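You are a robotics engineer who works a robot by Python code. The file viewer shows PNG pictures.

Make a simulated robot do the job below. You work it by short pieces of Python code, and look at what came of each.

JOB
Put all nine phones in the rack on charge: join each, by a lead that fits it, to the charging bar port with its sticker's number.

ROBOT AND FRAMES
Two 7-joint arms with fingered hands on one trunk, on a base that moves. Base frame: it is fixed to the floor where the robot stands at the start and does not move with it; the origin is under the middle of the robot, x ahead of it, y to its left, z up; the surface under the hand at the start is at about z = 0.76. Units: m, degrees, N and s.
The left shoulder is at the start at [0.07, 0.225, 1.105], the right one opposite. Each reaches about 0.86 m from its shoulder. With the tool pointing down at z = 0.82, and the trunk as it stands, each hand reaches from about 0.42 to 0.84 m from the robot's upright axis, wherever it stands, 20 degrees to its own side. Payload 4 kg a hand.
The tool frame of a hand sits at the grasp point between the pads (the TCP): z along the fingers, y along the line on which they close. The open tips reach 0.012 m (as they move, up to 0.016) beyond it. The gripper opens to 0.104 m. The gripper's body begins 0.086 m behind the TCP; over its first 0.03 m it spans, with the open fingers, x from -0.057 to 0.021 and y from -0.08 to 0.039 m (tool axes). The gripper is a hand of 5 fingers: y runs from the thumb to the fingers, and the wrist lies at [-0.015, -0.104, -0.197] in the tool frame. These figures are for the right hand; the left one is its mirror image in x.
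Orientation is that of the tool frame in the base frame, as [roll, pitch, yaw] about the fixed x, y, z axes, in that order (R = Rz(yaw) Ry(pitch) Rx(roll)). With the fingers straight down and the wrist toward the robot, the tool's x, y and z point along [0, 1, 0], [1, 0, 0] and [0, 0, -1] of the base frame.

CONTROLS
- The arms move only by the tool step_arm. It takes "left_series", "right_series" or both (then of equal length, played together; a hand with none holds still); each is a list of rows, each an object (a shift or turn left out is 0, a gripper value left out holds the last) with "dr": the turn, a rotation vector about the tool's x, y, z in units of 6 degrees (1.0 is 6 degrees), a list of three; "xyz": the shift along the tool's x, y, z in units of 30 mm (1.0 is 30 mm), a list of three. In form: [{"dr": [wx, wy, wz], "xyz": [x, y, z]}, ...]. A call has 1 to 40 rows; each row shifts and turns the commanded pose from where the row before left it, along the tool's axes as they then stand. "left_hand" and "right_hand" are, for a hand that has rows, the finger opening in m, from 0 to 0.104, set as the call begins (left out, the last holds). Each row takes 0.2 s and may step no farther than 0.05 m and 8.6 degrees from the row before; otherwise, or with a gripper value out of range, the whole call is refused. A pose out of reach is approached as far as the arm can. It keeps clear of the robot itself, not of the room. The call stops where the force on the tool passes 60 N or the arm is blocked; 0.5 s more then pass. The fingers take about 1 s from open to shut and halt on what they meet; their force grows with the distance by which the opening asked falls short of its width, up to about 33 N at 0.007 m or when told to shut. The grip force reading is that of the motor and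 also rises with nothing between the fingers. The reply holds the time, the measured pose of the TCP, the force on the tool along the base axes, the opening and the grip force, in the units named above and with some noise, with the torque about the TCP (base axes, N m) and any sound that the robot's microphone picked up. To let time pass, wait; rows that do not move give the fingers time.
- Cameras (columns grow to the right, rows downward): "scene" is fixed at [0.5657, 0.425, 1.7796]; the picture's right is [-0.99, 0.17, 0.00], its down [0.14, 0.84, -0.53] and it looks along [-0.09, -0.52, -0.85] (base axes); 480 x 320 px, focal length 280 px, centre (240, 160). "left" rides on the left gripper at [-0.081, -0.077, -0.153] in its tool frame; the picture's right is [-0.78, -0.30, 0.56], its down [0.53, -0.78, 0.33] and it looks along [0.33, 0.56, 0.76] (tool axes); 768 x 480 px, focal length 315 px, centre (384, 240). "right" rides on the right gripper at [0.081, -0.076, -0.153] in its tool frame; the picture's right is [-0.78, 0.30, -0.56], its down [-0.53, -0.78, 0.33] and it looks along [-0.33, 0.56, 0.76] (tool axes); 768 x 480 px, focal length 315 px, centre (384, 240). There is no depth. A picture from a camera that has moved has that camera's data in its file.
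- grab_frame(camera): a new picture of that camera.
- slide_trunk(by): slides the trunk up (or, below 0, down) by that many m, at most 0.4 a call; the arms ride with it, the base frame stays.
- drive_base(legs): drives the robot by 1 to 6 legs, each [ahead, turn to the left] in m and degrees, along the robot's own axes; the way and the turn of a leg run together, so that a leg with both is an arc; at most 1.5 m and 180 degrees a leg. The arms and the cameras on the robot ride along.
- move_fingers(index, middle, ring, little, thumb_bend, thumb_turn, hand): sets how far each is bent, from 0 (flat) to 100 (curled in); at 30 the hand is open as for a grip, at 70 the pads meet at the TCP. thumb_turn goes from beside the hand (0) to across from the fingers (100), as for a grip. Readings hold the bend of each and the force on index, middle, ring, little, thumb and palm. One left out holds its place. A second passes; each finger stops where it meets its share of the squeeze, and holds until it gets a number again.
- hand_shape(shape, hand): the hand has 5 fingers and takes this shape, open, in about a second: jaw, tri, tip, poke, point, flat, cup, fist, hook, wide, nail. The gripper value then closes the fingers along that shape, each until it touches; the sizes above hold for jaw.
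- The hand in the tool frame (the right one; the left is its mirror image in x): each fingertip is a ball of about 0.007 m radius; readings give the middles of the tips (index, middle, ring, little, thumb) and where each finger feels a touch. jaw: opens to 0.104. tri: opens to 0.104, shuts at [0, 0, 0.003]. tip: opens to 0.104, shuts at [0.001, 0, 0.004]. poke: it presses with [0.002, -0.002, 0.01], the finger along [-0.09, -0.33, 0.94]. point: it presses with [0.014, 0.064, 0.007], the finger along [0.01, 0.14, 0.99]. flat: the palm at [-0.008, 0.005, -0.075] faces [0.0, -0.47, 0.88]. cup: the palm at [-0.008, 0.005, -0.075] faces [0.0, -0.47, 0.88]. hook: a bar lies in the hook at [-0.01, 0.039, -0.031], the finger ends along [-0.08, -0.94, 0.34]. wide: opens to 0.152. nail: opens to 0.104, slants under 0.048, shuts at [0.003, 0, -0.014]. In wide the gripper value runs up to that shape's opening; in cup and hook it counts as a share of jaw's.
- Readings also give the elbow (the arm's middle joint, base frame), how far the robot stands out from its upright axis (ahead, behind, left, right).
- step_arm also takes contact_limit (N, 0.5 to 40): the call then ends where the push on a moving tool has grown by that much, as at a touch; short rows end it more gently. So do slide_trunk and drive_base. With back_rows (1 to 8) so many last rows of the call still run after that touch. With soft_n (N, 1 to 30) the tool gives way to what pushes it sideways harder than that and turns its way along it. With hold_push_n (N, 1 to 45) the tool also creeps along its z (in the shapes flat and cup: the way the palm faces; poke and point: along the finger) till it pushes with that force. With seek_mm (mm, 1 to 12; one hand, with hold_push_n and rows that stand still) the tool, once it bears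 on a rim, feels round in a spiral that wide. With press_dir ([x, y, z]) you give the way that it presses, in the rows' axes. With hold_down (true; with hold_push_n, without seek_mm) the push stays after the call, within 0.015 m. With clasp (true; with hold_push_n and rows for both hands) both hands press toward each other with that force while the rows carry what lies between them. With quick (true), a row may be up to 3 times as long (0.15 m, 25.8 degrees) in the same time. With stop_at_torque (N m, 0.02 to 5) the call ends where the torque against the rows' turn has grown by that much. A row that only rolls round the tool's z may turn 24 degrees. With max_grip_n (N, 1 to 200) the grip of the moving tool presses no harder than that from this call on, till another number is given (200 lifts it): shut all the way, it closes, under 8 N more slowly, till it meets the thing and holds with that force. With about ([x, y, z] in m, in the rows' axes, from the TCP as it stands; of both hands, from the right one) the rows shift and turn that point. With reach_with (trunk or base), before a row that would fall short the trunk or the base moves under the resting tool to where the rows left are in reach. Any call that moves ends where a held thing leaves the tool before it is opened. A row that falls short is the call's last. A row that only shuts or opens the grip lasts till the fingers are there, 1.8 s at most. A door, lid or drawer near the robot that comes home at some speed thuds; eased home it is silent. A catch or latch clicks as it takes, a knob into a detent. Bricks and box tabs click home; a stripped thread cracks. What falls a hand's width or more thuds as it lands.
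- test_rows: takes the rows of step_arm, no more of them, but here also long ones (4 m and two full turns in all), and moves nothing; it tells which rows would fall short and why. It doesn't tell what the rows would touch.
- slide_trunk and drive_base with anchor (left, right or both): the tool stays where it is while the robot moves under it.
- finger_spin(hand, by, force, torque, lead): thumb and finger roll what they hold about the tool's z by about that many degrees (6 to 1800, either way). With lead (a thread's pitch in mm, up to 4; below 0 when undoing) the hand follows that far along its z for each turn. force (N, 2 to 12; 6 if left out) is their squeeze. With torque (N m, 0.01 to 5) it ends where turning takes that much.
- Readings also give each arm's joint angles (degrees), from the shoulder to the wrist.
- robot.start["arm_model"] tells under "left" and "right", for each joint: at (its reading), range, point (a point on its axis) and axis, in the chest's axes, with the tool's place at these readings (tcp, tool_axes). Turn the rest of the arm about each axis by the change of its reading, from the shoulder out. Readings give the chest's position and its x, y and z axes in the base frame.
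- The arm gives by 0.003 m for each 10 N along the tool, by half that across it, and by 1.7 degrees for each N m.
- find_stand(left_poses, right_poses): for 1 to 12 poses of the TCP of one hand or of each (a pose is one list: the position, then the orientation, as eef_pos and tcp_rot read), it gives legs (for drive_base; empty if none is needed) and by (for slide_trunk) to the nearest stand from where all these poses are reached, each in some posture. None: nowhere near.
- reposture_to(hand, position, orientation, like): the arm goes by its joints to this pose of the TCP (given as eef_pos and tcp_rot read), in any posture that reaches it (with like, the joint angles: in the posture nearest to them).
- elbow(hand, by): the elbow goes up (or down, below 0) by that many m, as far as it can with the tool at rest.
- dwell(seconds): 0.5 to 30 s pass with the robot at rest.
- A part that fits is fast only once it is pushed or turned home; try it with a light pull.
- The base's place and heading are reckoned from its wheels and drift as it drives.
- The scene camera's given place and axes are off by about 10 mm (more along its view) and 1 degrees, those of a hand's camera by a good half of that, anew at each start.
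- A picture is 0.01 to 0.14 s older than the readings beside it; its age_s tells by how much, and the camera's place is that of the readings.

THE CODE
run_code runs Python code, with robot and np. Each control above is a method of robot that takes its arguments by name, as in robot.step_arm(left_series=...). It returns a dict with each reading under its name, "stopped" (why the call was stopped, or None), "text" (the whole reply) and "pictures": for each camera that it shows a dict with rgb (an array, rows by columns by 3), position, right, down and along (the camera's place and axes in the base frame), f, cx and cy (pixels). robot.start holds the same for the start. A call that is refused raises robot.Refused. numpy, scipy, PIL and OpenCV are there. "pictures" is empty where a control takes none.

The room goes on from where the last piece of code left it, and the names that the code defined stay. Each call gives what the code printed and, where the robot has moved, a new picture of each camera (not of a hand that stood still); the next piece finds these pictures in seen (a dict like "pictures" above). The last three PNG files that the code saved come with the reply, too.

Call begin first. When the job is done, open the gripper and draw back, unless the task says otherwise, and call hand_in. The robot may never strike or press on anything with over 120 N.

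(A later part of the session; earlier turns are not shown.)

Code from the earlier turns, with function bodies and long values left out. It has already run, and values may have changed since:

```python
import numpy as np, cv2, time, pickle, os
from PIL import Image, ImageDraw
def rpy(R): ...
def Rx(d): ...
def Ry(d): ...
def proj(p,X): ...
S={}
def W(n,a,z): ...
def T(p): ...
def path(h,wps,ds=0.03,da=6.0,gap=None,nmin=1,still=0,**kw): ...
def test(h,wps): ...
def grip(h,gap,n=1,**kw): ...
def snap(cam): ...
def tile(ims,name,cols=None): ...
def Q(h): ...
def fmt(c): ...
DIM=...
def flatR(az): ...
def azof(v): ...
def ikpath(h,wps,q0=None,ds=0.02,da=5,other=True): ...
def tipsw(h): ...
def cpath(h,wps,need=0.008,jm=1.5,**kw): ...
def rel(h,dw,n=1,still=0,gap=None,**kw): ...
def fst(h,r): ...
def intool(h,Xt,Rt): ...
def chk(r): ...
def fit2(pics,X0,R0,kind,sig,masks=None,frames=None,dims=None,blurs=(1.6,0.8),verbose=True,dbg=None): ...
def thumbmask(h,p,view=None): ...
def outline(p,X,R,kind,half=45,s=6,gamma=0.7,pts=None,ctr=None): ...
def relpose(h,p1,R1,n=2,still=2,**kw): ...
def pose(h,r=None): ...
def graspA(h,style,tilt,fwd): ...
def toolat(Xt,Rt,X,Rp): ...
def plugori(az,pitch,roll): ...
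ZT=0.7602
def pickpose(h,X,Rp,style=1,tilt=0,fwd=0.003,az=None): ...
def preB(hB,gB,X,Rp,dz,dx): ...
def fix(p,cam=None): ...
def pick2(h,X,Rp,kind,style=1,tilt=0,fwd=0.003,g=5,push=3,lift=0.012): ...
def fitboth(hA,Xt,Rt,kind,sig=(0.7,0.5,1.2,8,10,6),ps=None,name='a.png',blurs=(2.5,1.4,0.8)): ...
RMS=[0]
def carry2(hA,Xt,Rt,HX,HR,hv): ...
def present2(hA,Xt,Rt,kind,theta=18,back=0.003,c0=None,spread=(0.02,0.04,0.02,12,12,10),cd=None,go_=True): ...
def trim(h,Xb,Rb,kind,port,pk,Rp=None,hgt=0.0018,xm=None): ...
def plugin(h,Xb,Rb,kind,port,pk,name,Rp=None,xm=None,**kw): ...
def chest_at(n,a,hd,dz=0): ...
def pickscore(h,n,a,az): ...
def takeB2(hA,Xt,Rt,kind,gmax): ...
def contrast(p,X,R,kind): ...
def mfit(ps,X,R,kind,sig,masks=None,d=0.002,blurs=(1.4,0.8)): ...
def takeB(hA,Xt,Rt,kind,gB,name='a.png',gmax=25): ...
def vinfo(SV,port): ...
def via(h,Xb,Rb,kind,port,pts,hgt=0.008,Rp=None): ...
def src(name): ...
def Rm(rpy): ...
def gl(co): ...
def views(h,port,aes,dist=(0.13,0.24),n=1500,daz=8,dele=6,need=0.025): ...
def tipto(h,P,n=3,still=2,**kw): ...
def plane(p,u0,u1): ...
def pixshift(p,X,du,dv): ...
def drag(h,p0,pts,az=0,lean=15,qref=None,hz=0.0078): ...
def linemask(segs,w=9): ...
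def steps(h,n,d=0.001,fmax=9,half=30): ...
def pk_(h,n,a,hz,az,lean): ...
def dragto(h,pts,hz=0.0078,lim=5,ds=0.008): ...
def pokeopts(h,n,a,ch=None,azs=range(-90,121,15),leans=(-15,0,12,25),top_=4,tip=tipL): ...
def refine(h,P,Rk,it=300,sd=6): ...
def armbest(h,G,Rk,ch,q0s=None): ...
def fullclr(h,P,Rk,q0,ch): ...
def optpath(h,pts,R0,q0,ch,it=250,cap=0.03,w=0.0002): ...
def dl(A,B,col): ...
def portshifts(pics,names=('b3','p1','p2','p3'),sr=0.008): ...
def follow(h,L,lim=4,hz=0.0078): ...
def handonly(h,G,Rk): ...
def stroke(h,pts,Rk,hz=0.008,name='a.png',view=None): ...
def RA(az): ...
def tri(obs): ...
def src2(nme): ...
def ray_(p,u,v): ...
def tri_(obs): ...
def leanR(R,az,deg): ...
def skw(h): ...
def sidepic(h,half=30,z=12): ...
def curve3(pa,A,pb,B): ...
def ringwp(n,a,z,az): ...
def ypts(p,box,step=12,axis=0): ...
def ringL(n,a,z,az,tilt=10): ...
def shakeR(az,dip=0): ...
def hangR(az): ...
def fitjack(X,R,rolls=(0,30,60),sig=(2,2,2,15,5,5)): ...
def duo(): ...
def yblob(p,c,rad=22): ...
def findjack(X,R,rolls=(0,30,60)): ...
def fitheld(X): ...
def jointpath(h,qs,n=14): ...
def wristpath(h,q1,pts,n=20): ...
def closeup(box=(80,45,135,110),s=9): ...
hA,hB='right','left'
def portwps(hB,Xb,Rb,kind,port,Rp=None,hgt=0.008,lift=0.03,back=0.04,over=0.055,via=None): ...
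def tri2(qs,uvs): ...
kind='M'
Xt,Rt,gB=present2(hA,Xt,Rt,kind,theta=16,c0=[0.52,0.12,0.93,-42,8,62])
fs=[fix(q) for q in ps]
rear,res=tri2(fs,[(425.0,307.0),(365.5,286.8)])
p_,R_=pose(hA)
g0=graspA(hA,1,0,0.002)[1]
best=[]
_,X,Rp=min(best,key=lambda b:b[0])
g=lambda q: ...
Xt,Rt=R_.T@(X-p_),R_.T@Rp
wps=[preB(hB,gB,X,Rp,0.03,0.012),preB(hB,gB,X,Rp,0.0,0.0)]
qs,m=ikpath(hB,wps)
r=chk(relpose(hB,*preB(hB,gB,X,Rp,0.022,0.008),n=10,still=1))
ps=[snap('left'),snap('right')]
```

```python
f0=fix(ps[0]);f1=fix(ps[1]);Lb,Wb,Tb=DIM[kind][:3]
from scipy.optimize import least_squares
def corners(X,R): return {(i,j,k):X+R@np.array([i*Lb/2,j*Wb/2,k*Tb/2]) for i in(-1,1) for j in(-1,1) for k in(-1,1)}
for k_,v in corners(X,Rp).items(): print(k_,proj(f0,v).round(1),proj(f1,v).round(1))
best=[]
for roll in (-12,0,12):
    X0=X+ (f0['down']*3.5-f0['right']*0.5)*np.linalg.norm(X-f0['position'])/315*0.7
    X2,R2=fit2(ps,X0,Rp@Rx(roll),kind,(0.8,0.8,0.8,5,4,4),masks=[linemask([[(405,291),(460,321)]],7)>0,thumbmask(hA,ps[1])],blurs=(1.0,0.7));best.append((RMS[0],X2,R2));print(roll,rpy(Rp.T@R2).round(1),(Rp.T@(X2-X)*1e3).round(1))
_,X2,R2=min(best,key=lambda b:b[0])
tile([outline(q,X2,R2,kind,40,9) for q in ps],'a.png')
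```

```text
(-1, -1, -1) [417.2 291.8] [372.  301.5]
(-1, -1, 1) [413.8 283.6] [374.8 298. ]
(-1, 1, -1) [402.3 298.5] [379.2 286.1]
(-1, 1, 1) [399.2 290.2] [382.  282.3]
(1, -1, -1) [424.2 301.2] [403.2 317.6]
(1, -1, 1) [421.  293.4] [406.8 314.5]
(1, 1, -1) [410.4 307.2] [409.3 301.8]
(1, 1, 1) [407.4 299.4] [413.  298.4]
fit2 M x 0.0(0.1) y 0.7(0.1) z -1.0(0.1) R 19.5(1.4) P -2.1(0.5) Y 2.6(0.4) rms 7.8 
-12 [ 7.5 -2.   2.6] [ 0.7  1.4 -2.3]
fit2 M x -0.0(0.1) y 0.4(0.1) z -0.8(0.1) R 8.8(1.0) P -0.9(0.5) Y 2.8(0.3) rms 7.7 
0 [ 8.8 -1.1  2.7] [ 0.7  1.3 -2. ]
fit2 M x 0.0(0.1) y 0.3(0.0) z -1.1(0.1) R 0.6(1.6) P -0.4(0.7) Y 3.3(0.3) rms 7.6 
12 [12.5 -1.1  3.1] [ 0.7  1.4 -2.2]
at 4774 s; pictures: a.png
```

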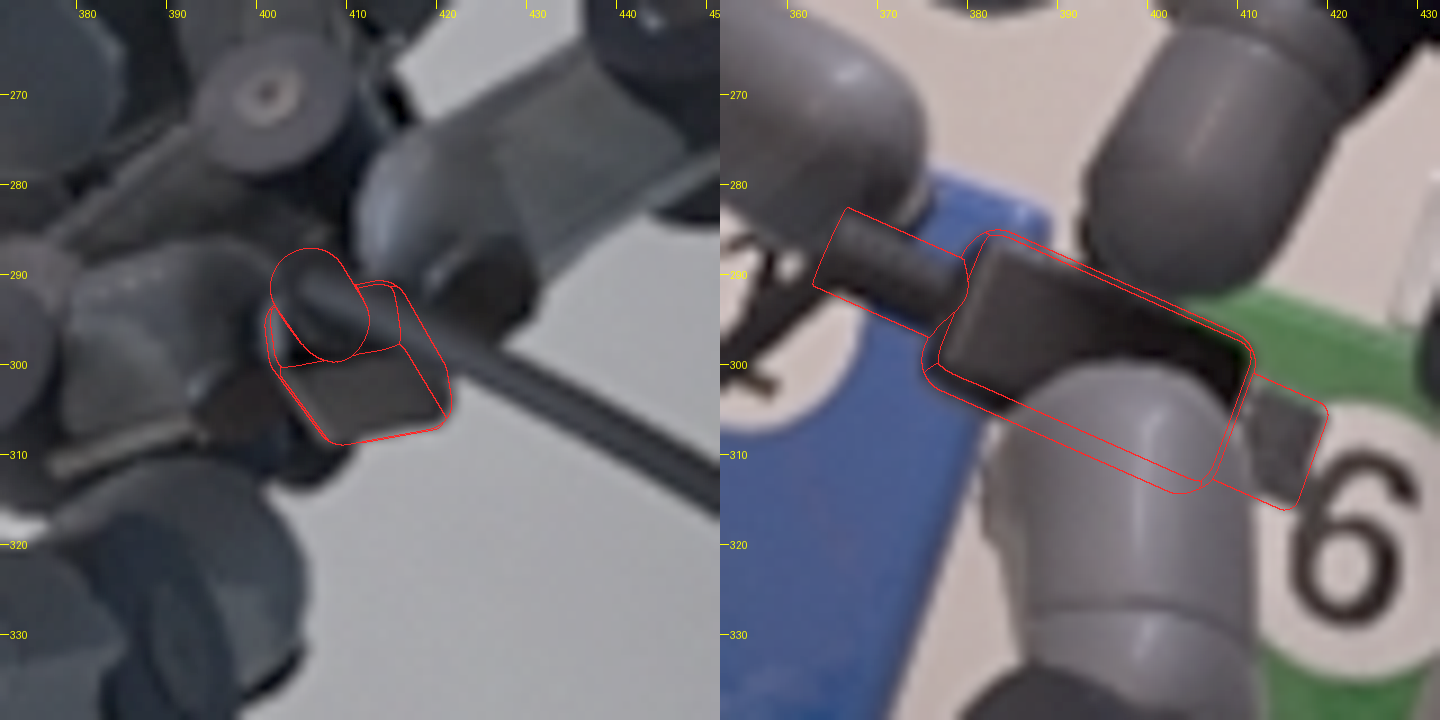

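```python
X,Rp=X2,R2
chk(relpose(hB,*preB(hB,gB,X,Rp,0.018,0.005),n=4))
r=chk(relpose(hB,*preB(hB,gB,X,Rp,0,0),n=6,contact_limit=2.5));fst(hB,r);fst(hA,r)
r=grip(hB,0.016,3);fst(hB,r);fst(hA,r)
ps=[snap('left'),snap('right')]
tile([outline(q,X,Rp,kind,40,9,pts=np.vstack([tipsw('left')[[0,-1]]])) for q in ps],'a.png')
tile([g(q).crop((int(u-35),int(v-35),int(u+35),int(v+35))).resize((700,700),Image.BICUBIC) for q in ps for u,v in [proj(fix(q),X)]],'b.png')
```

```text
tips [[-0.0001, 0.0192, 0.0034], [0.0, -0.0204, 0.0028]] touch [] ff [0.0, 0.0, 0.0, 0.0, 0.1, 0.1] grip 0.1 gap 0.0254 h [160.6 150.7] F [-0.1  0.   0.4] 
  tips [[0.004, 0.0087, -0.0147], [0.0017, -0.0127, -0.0142]] touch [[-0.0004, 0.0043, -0.0091], [0.0003, -0.0072, -0.0082]] ff [3.8, 0.0, 0.1, 0.0, 4.5, 0.1] grip 5.2 gap 0.0053 h [166.7 147.1] F [-0.  -0.1 -0.4] 
  tips [[-0.0002, 0.0154, 0.0049], [0.0004, -0.0166, 0.0042]] touch [[-0.0039, 0.0134, 0.0073]] ff [0.0, 0.0, 0.0, 0.0, 0.1, 0.1] grip 0.0 gap 0.0133 h [159.1 151.6] F [-0.8 -0.2  0.6] 
  tips [[0.004, 0.0087, -0.0147], [0.0017, -0.0127, -0.0142]] touch [[-0.0001, 0.0046, -0.0099], [0.0008, -0.0068, -0.0094]] ff [3.5, 0.1, 0.0, 0.0, 5.2, 0.0] grip 5.3 gap 0.0054 h [166.7 147.1] F [ 0.5  0.1 -1. ]
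at 4779 s; pictures: scene, left, a.png, b.png
```

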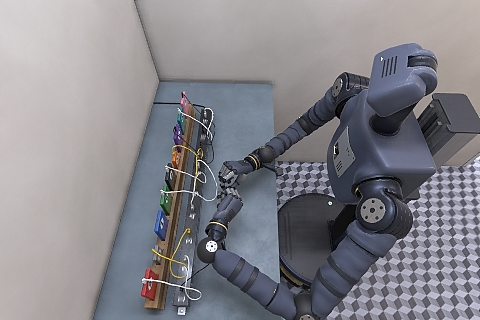

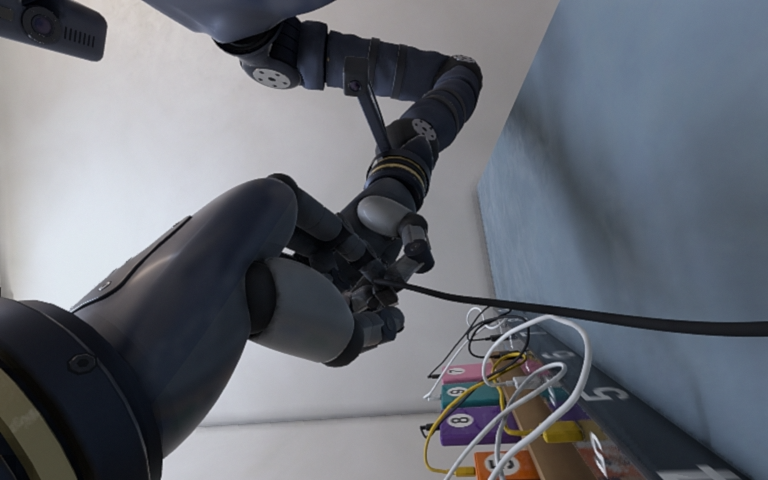

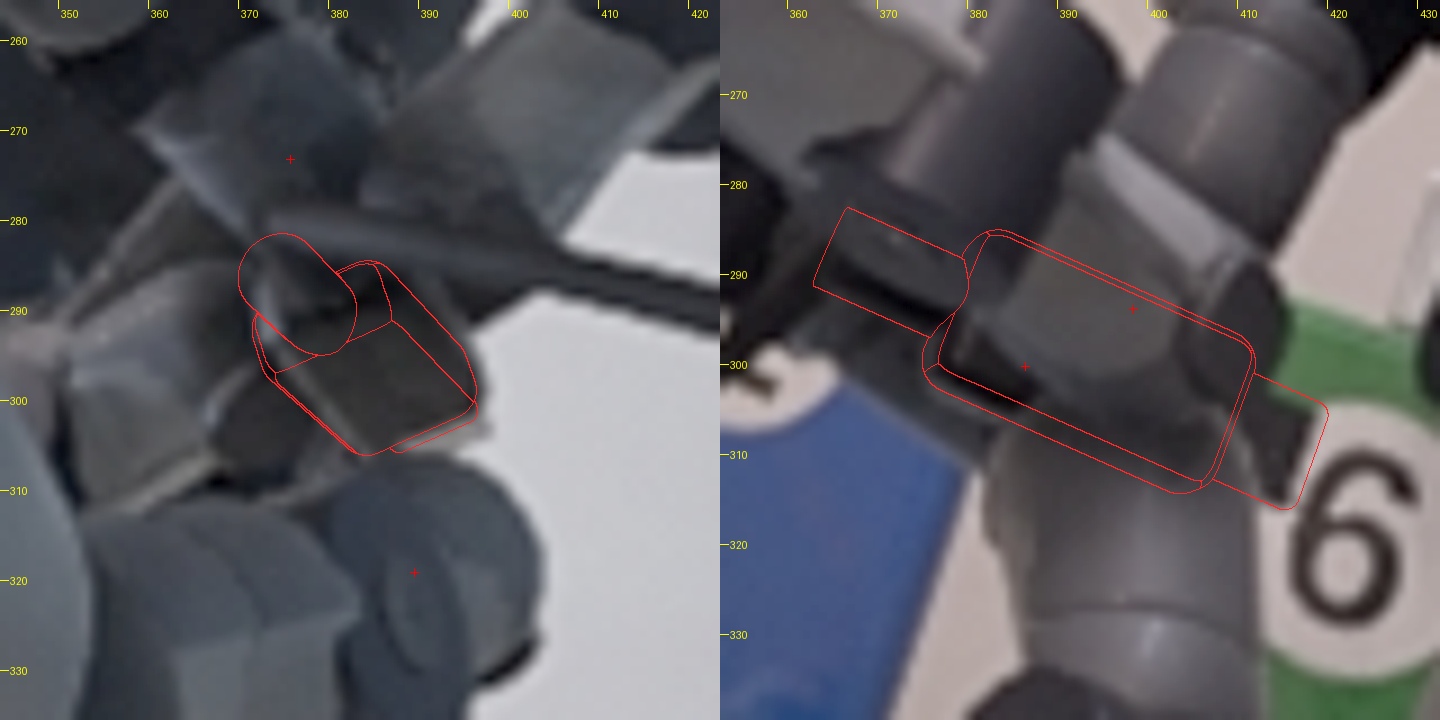

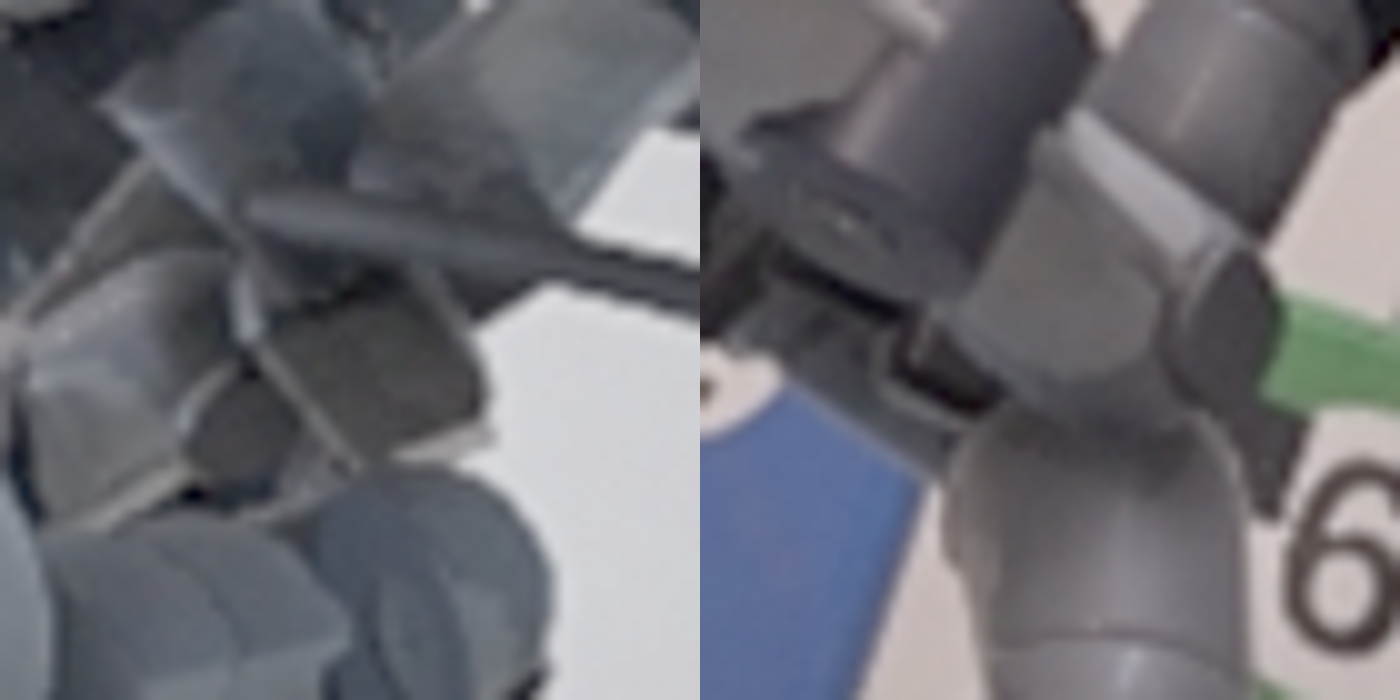

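```python
r=grip(hB,0.022,3)
pA,RA=pose(hA);print('right tips',np.array(S[hA+'_fingertips'])[[0,4]],'plug in A',RA.T@(X-pA))
Xg=X-Rp[:,0]*0.0025+Rp[:,1]*0.0005
r=chk(relpose(hB,*preB(hB,gB,Xg,Rp@Rx(-4),0,0),n=3,still=2));fst(hB,r);fst(hA,r)
ps=[snap('left'),snap('right')];f0=fix(ps[0])
best=[]
for P in (0,8):
    X2,R2=fit2(ps[:1],X,Rp@Ry(P),kind,(0.2,0.7,0.7,4,5,3),masks=[linemask([[(374,280),(430,292)]],7)>0],blurs=(1.0,0.7));best.append((RMS[0],X2,R2));print(P,rpy(Rp.T@R2).round(1),(Rp.T@(X2-X)*1e3).round(1))
_,X2,R2=min(best,key=lambda b:b[0])
tile([outline(q,X2,R2,kind,40,9,pts=np.vstack([tipsw('left')[[0,-1]]])) for q in ps],'a.png')
tile([g(q).crop((int(u-35),int(v-35),int(u+35),int(v+35))).resize((700,700),Image.BICUBIC) for q in ps for u,v in [proj(fix(q),X)]],'b.png')
```

```text
right tips [[ 0.0038  0.0085 -0.0129]
 [ 0.0034 -0.0118 -0.0149]] plug in A [ 0.0023 -0.0009 -0.0066]
  tips [[-0.0001, 0.0187, 0.0038], [-0.0001, -0.0184, 0.0035]] touch [] ff [0.1, 0.0, 0.0, 0.0, 0.0, 0.1] grip 0.2 gap 0.0241 h [162.  150.1] F [ 0.1 -0.2  0.3] 
  tips [[0.0038, 0.0085, -0.0129], [0.0034, -0.0118, -0.0149]] touch [[0.002, 0.0034, -0.0091], [-0.0002, -0.0073, -0.0081]] ff [4.3, 0.0, 0.0, 0.0, 4.8, 0.0] grip 4.9 gap 0.005 h [165.7 148.6] F [-0.3  0.3 -0. ] 
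fit2 M x -0.2(0.2) y 0.3(0.1) z 0.6(0.1) R 1.1(0.7) P 5.6(0.6) Y 0.2(0.4) rms 6.6 
0 [1.1 5.6 0.2] [-0.2  0.3  0.6]
fit2 M x -0.1(0.2) y 0.3(0.1) z 0.7(0.1) R 1.4(1.5) P -2.2(0.6) Y 0.0(0.4) rms 6.4 
8 [1.4 5.8 0. ] [-0.   0.3  0.7]
at 4782 s; pictures: scene, left, a.png, b.png
```

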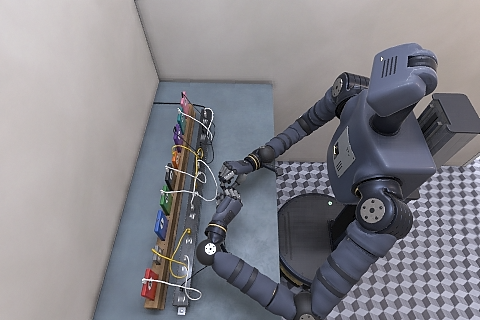

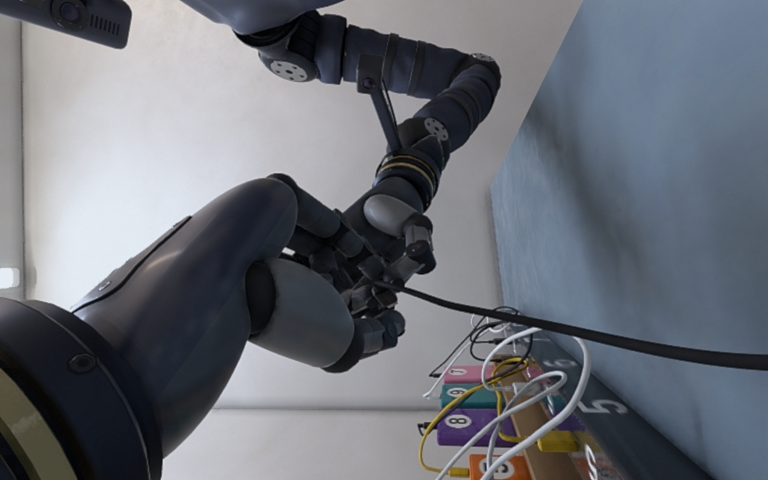

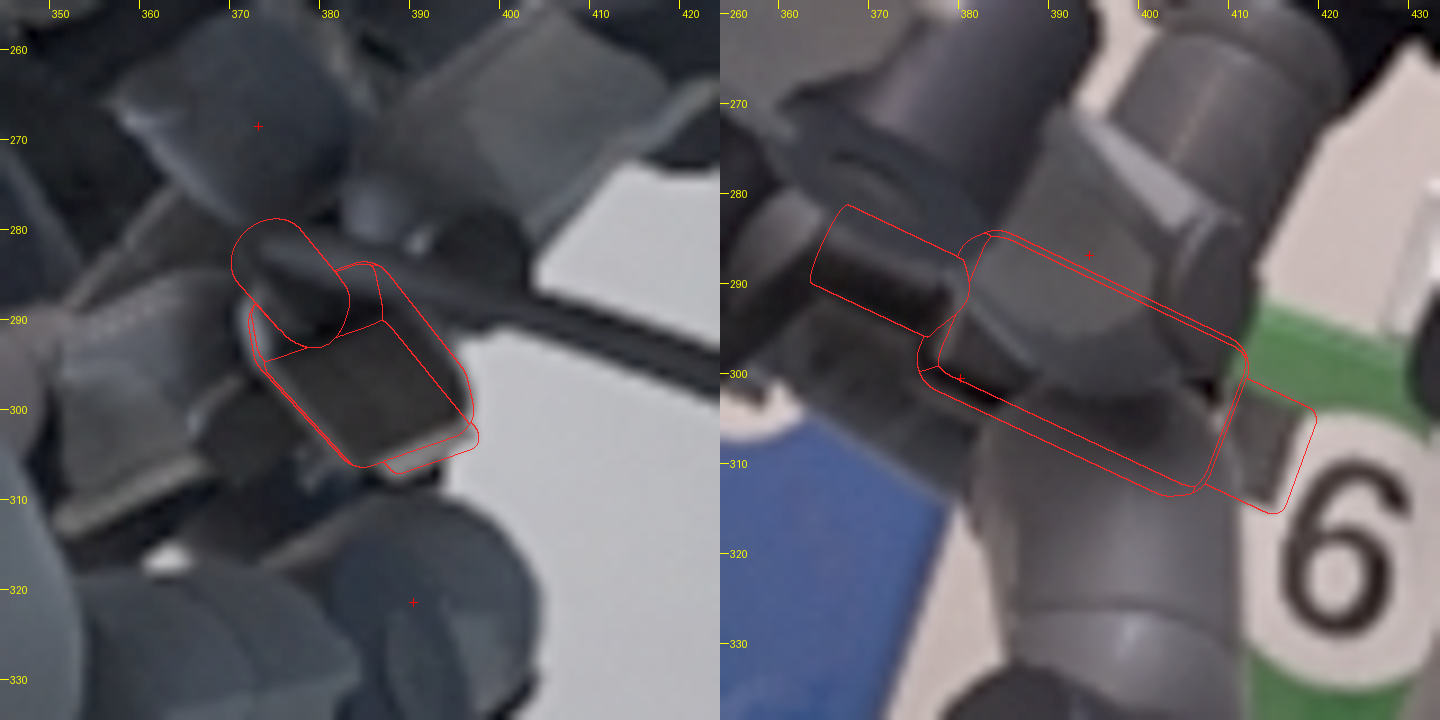

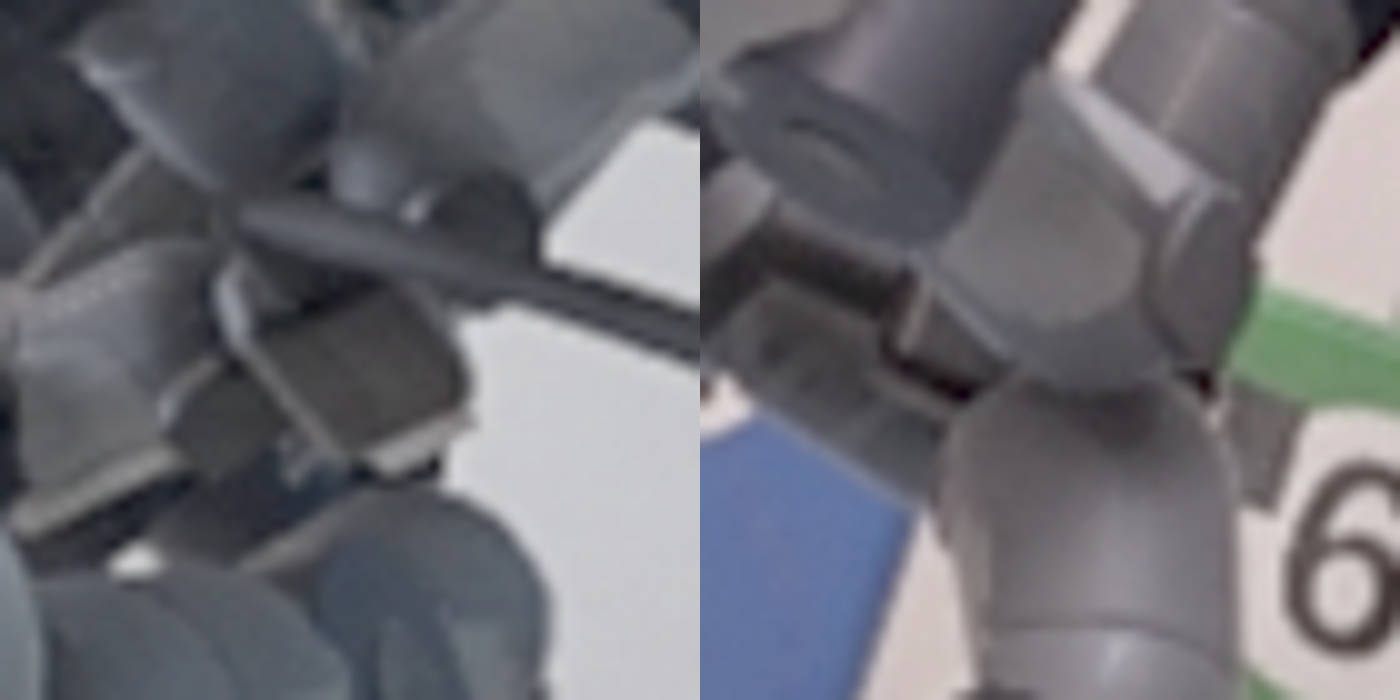

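```python
pb,Rb_=preB(hB,gB,X,Rp,0,0);pA,RA=pose(hA)
tA=[pA+RA@np.array(t) for t in ([0.004,0.0087,-0.0147],[0.0017,-0.0127,-0.0142])]
print('right tips in left frame at the touch',[(Rb_.T@(t-pb)*1e3).round(1) for t in tA],' felt thumb ~[-10.5 9.9 11.5]')
tA=[pA+RA@np.array(S[hA+'_fingertips'][i]) for i in (0,4)]
print('right tips in plug frame',[(R2.T@(t-X2)*1e3).round(1) for t in tA])
pb,Rb_=pose(hB);print('left tips in plug frame',[(R2.T@(pb+Rb_@np.array(t)-X2)*1e3).round(1) for t in ([-0.0001,0.0187,0.0038],[0,0.0085,0.0038],[0,-0.0085,0.003],[0,-0.0184,0.0035])])
```

```text
right tips in left frame at the touch [array([10.9,  5.5,  3.7]), array([-8.7,  9.1, 11.9])]  felt thumb ~[-10.5 9.9 11.5]
right tips in plug frame [array([ 0.3, 10.4,  3.2]), array([ 1.1, -8.8, 10.1])]
left tips in plug frame [array([-6.4,  2.4, 17.7]), array([-5.3,  1.5,  7.5]), array([-4.3,  0.2, -9.4]), array([ -2.8,  -0.9, -19.1])]
at 4782 s; pictures: none, as the robot has not moved
```

```python
X,Rp=X2,R2;Xt,Rt=RA.T@(X-pA),RA.T@Rp
chk(relpose(hB,*preB(hB,gB,X,Rp,0.03,0.012),n=6,contact_limit=3));chk(relpose(hB,*preB(hB,gB,X,Rp,0.075,0.04),n=6));fst(hA,S)
pB_,RB_=pose(hB);chk(rel(hB,W(-0.01,0.07,0.07)-W(0,0,0),6,1))
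g_=graspA(hA,1,0,0.003)[1];Xn=np.array([0.004,-0.0016,-0.010]);wps=[]
for s,sz,sr in((0.65,0.75,0.85),(0.3,0.45,0.6),(0.05,0.2,0.25),(0,0.08,0)):
    P=W(0.50+0.027*s,0.10+0.014*s,ZT+0.004+0.154*sz);wps.append(toolat(Xn,g_,P,plugori(-65+20*s,13*sr,65*sr)))
qs,m=ikpath(hA,wps);print(fmt(m),np.array(qs).round())
r=chk(cpath(hA,wps,ds=0.012,da=4,still=2));fst(hA,r)
p=snap(hA);g(p).crop((340,240,460,360)).resize((720,720),Image.BICUBIC).save('a.png')
```

```text
tips [[0.004, 0.0077, -0.0144], [0.003, -0.0131, -0.0146]] touch [[-0.0002, 0.0041, -0.0087], [-0.0003, -0.0075, -0.0069]] ff [4.8, 0.0, 0.1, 0.0, 4.8, 0.0] grip 4.7 gap 0.0056 h [165.7 147.3] F [-0.8  0.1  0.1] 
{'table': 0.027, 'bar': 0.088, 'rack': 0.152, 'phones': 0.183, 'wall': 0.244, 'body': 0.076, 'other': 0.149, 'jm': 22.54} [[ 13.  21. -48. 120. -23. -27.  55.]
 [ 18.  22. -55. 121. -15. -47.  50.]
 [ 27.  16. -57. 118.   1. -73.  43.]
 [ 33.  10. -57. 110.  13. -88.  38.]]
  tips [[0.004, 0.0077, -0.0144], [0.003, -0.0131, -0.0146]] touch [[-0.0006, 0.0041, -0.0087], [-0.0015, -0.0066, -0.0073]] ff [4.7, 0.0, 0.1, 0.0, 4.8, 0.0] grip 4.9 gap 0.0056 h [20.9 21.1] F [ 0.2 -0.1 -0.6]
at 4791 s; pictures: scene, right, left, a.png
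```

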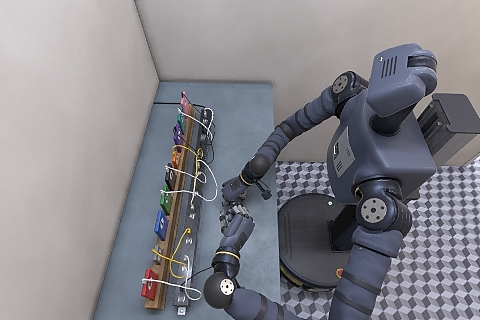

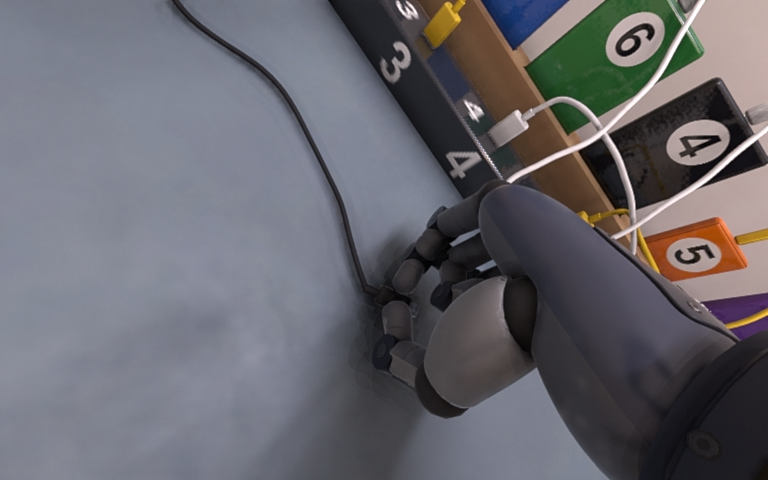

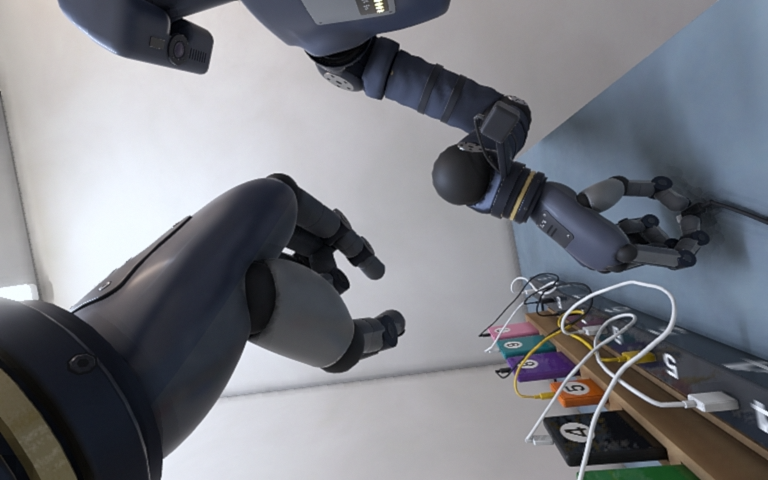

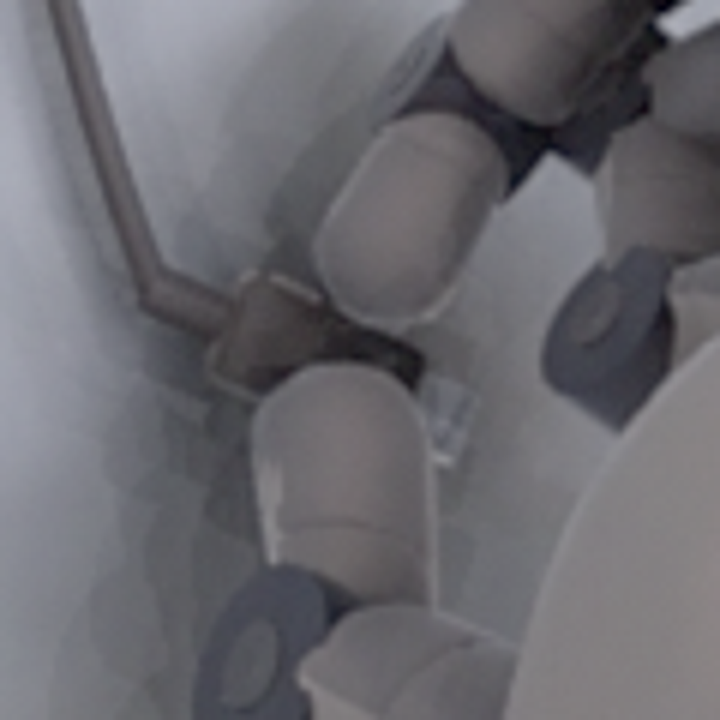

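```python
r=rel(hA,[0,0,-0.015],12,contact_limit=1.8);fst(hA,r)
X,Rp=intool(hA,Xn,g_)
grip(hA,DIM[kind][1]+0.010,4,max_grip_n=200);chk(rel(hA,[0,0,0.022],3,2))
X=np.array([X[0],X[1],ZT+DIM[kind][2]/2]);R=flatR(azof(Rp[:,0]))
p=snap(hA)
try:
    X,R=mfit([p],X,R,kind,[3,3,0,0,0,10],masks=[thumbmask(hA,p)])
except Exception as e: print(e)
print(T(X),azof(R[:,0]));outline(p,X,R,kind,50,7,pts=tipsw(hA)).save('a.png')
```

```text
tips [[0.004, 0.0077, -0.0144], [0.003, -0.0131, -0.0146]] touch [[0.0016, 0.0029, -0.0095], [-0.0001, -0.0071, -0.0088]] ff [5.0, 0.0, 0.1, 0.1, 5.7, 0.0] grip 5.0 gap 0.0054 h [11.5 11.6] F [-0.1 -0.   1. ] stopped in row 10 (right hand): the force on the tool changed by as much as was asked; the commanded pose now lies on the row's line, as far along as the tool got
  mfit [3.3, 3.3, 3.7, 3.3, 3.5] [0.9 0.3] contrast -0.69
[0.5002 0.1005 0.7632] -61.230282565019564
at 4797 s; pictures: scene, right, a.png
```

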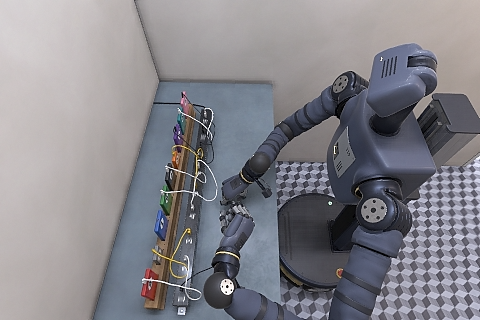

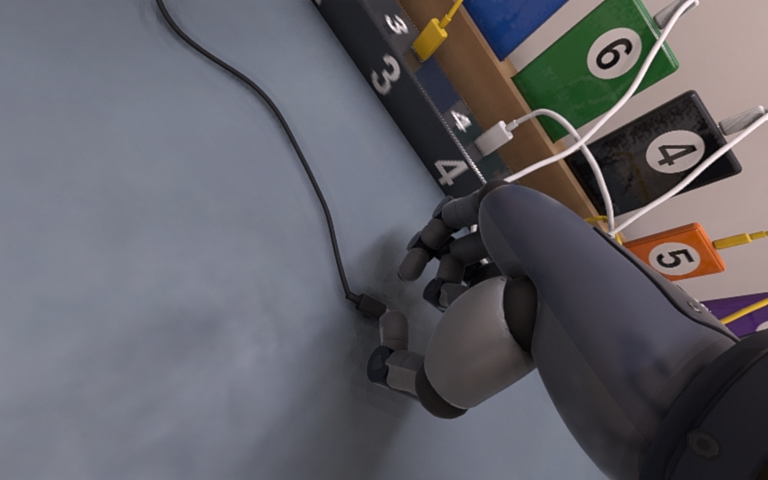

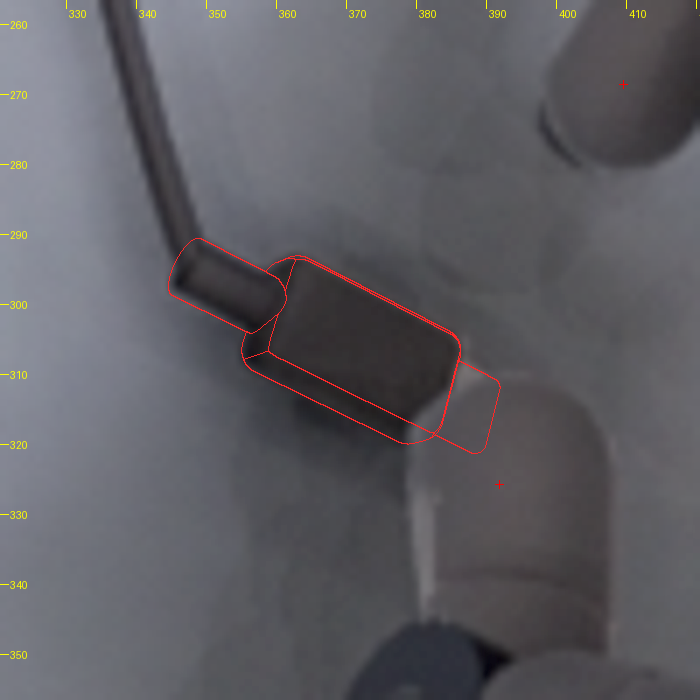

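```python
G,Rg=pickpose(hA,X,R,1,0,0.0052);chk(relpose(hA,G+[0,0,0.022],Rg,n=2,still=2));p=snap(hA)
X,R=mfit([p],X,R,kind,[2,2,0,0,0,4],masks=[thumbmask(hA,p)])
Xt,Rt,i1=pick2(hA,X,R,kind,fwd=0.0052);i1.save('a.png');print(rpy(graspA(hA,1,0,0.002)[1].T@Rt).round(1))
```

```text
mfit [4.3, 4.3, 4.4, 4.2, 4.3] [0.5 0.1] contrast -0.71
  tips [[0.0028, 0.0176, -0.0141], [0.0032, -0.0184, -0.0149]] touch [[0.0052, 0.0131, -0.0071]] ff [1.6, 0.1, 0.0, 0.0, 0.0, 0.1] grip 0.0 gap 0.0195 h [6.9 7.9] F [ 0.2 -0.7  0.8] stopped in row 9 (right hand): the force on the tool changed by as much as was asked; the commanded pose now lies on the row's line, as far along as the tool got
  tips [[0.0031, 0.0173, -0.0144], [0.0032, -0.0184, -0.0149]] touch [[0.0066, 0.0134, -0.0075]] ff [2.6, 0.0, 0.1, 0.0, 0.0, 0.0] grip 0.2 gap 0.0204 h [7.5 8.2] F [ 0.  -0.7  2.6] 
  tips [[0.0041, 0.0091, -0.0139], [0.0024, -0.0127, -0.0159]] touch [[0.0046, 0.0082, -0.0099], [0.0011, -0.0073, -0.0137]] ff [5.6, 0.1, 0.1, 0.0, 3.1, 0.0] grip 5.4 gap 0.0082 h [6.7 8.8] F [0.7 0.5 2. ] 
  tips [[0.0041, 0.0084, -0.014], [0.0013, -0.0122, -0.0151]] touch [[0.0032, 0.0039, -0.0117], [0.0023, -0.0073, -0.0123]] ff [3.6, 0.0, 0.0, 0.0, 3.6, 0.0] grip 5.3 gap 0.0068 h [18.1 19.3] F [0.3 0.  0.4] 
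fit2 M x -0.0(0.3) y -0.0(0.2) z -0.3(0.4) R -0.4(2.4) P -6.3(1.7) Y 1.5(1.0) rms 5.1 
  in hand [ 0.0067 -0.0015 -0.0099]
[-0.2 -6.5  1.4]
at 4805 s; pictures: scene, right, a.png
```

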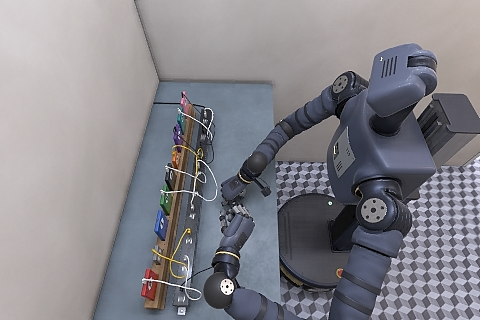

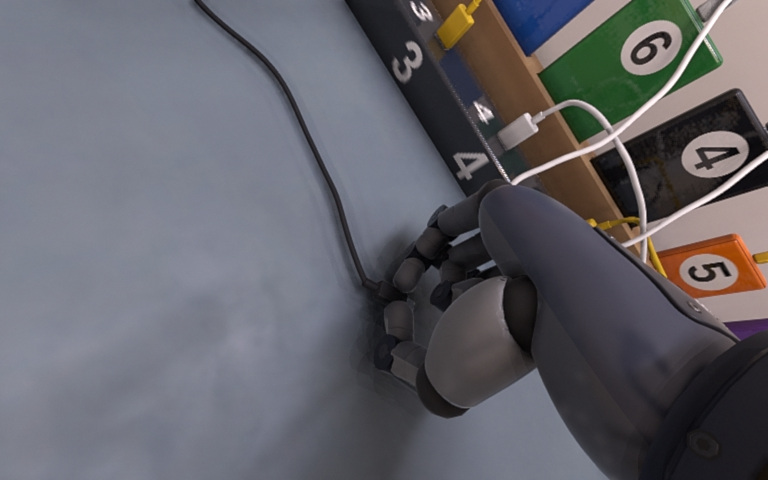

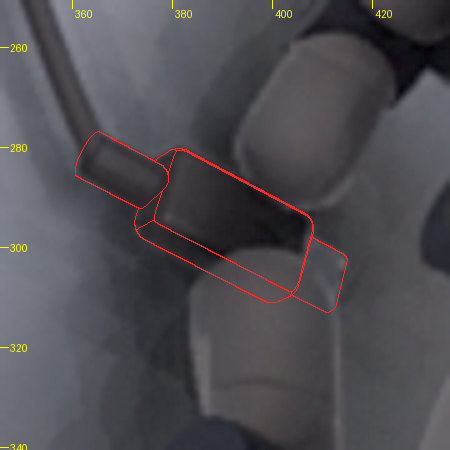

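```python
chk(rel(hA,W(-0.004,0.006,0.02)-W(0,0,0),3,0))
v=[0.527,0.114,0.918,-45.181,12.965,64.991]
carry2(hA,Xt,Rt,W(*v[:3]),plugori(*v[3:]),v[3:]);fst(hA,S);print(Q(hA).round())
p=snap(hA);g0=graspA(hA,1,0,0.002)[1];pA,RA=pose(hA);best=[]
for P in (-8,-18,-28):
    X,Rp=intool(hA,np.array([0.0065,-0.0016,-0.0088+P*-0.00006]),g0@Ry(P))
    X,Rp=fit2([p],X,Rp,kind,(0.8,0.5,0.6,4,5,3),masks=[thumbmask(hA,p)],blurs=(1.6,0.8));best.append((RMS[0],X,Rp));print(RA.T@(X-pA),rpy(g0.T@RA.T@Rp).round(1))
_,X,Rp=min(best,key=lambda b:b[0])
outline(p,X,Rp,kind,40,9).save('a.png')
```

```text
carry {'table': 0.026, 'bar': 0.096, 'rack': 0.16, 'phones': 0.18, 'wall': 0.251, 'body': 0.074, 'other': 0.149, 'jm': 21.593}
  tips [[0.0037, 0.0083, -0.0144], [0.0032, -0.0129, -0.0155]] touch [[0.0009, 0.0031, -0.0085], [0.0009, -0.0075, -0.0071]] ff [4.1, 0.1, 0.2, 0.0, 4.7, 0.0] grip 5.3 gap 0.0058 h [167.7 149.3] F [-0.1 -0.   0.4] 
[ 12.  18. -41. 117. -11. -12.  45.]
fit2 M x -1.0(0.1) y -0.9(0.2) z -0.6(0.4) R 8.1(1.8) P -8.4(1.2) Y -1.4(0.5) rms 8.1 
[ 0.0074 -0.0025 -0.0076] [  8.6 -16.3  -2.1]
fit2 M x -0.8(0.1) y -0.5(0.2) z -0.8(0.4) R 7.8(1.9) P -0.4(1.3) Y -2.5(0.5) rms 7.3 
[ 0.007  -0.0021 -0.0068] [  8.6 -18.3  -2.7]
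fit2 M x -0.8(0.1) y -0.3(0.2) z -0.5(0.4) R 2.2(1.9) P -8.6(1.6) Y -10.4(0.6) rms 7.3 
[ 0.0069 -0.0019 -0.0063] [  9.1 -35.8 -13. ]
at 4811 s; pictures: scene, right, a.png
```

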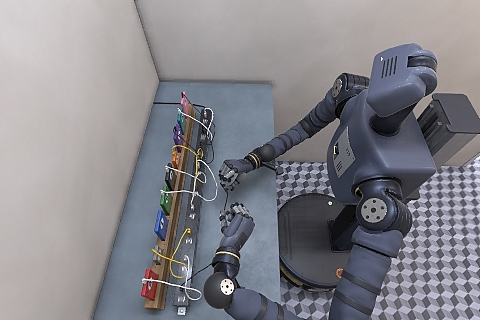

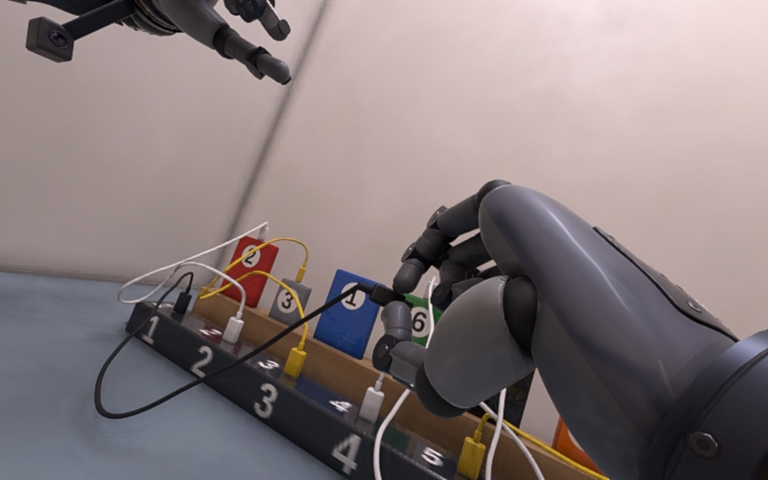

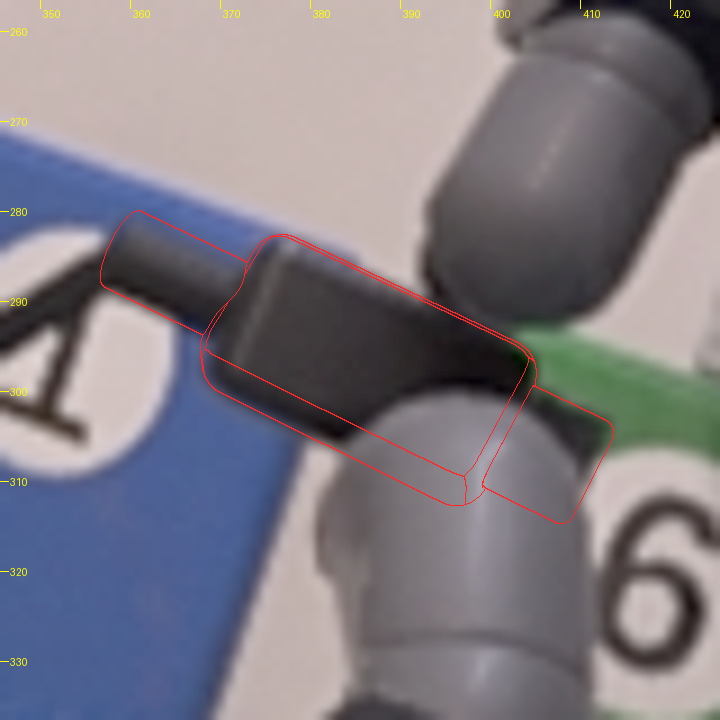

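```python
_,X,Rp=best[1]
wps=[preB(hB,gB,X,Rp,0.075,0.04),preB(hB,gB,X,Rp,0.03,0.012),preB(hB,gB,X,Rp,0.022,0.008)];qs,m=ikpath(hB,wps);print(fmt(m),np.array(qs).round())
r=chk(path(hB,wps,ds=0.015,da=5,still=2));fst(hA,r)
ps=[snap('left'),snap('right')]
tile([outline(q,X,Rp,kind,40,9,pts=np.vstack([tipsw('left'),tipsw('right')])) for q in ps],'a.png')
tile([g(q).crop((int(u-35),int(v-35),int(u+35),int(v+35))).resize((700,700),Image.BICUBIC) for q in ps for u,v in [proj(fix(q),X)]],'b.png');print([proj(fix(q),X).astype(int)-35 for q in ps])
```

```text
{'table': 0.108, 'bar': 0.141, 'rack': 0.169, 'phones': 0.15, 'wall': 0.078, 'body': 0.268, 'other': 0.018, 'jm': 19.514} [[  41.   48.  -32.   96.  141.  -79. -131.]
 [  39.   44.  -35.   95.  137.  -76. -134.]
 [  38.   43.  -36.   95.  136.  -75. -135.]]
  tips [[0.0037, 0.0083, -0.0144], [0.0032, -0.0129, -0.0155]] touch [[-0.0008, 0.0031, -0.0089], [0.0008, -0.0077, -0.0066]] ff [4.2, 0.0, 0.0, 0.0, 4.6, 0.0] grip 5.0 gap 0.0058 h [167.6 149.2] F [-0.2 -0.2 -0. ] 
[array([376, 260]), array([351, 262])]
at 4814 s; pictures: scene, left, a.png, b.png
```

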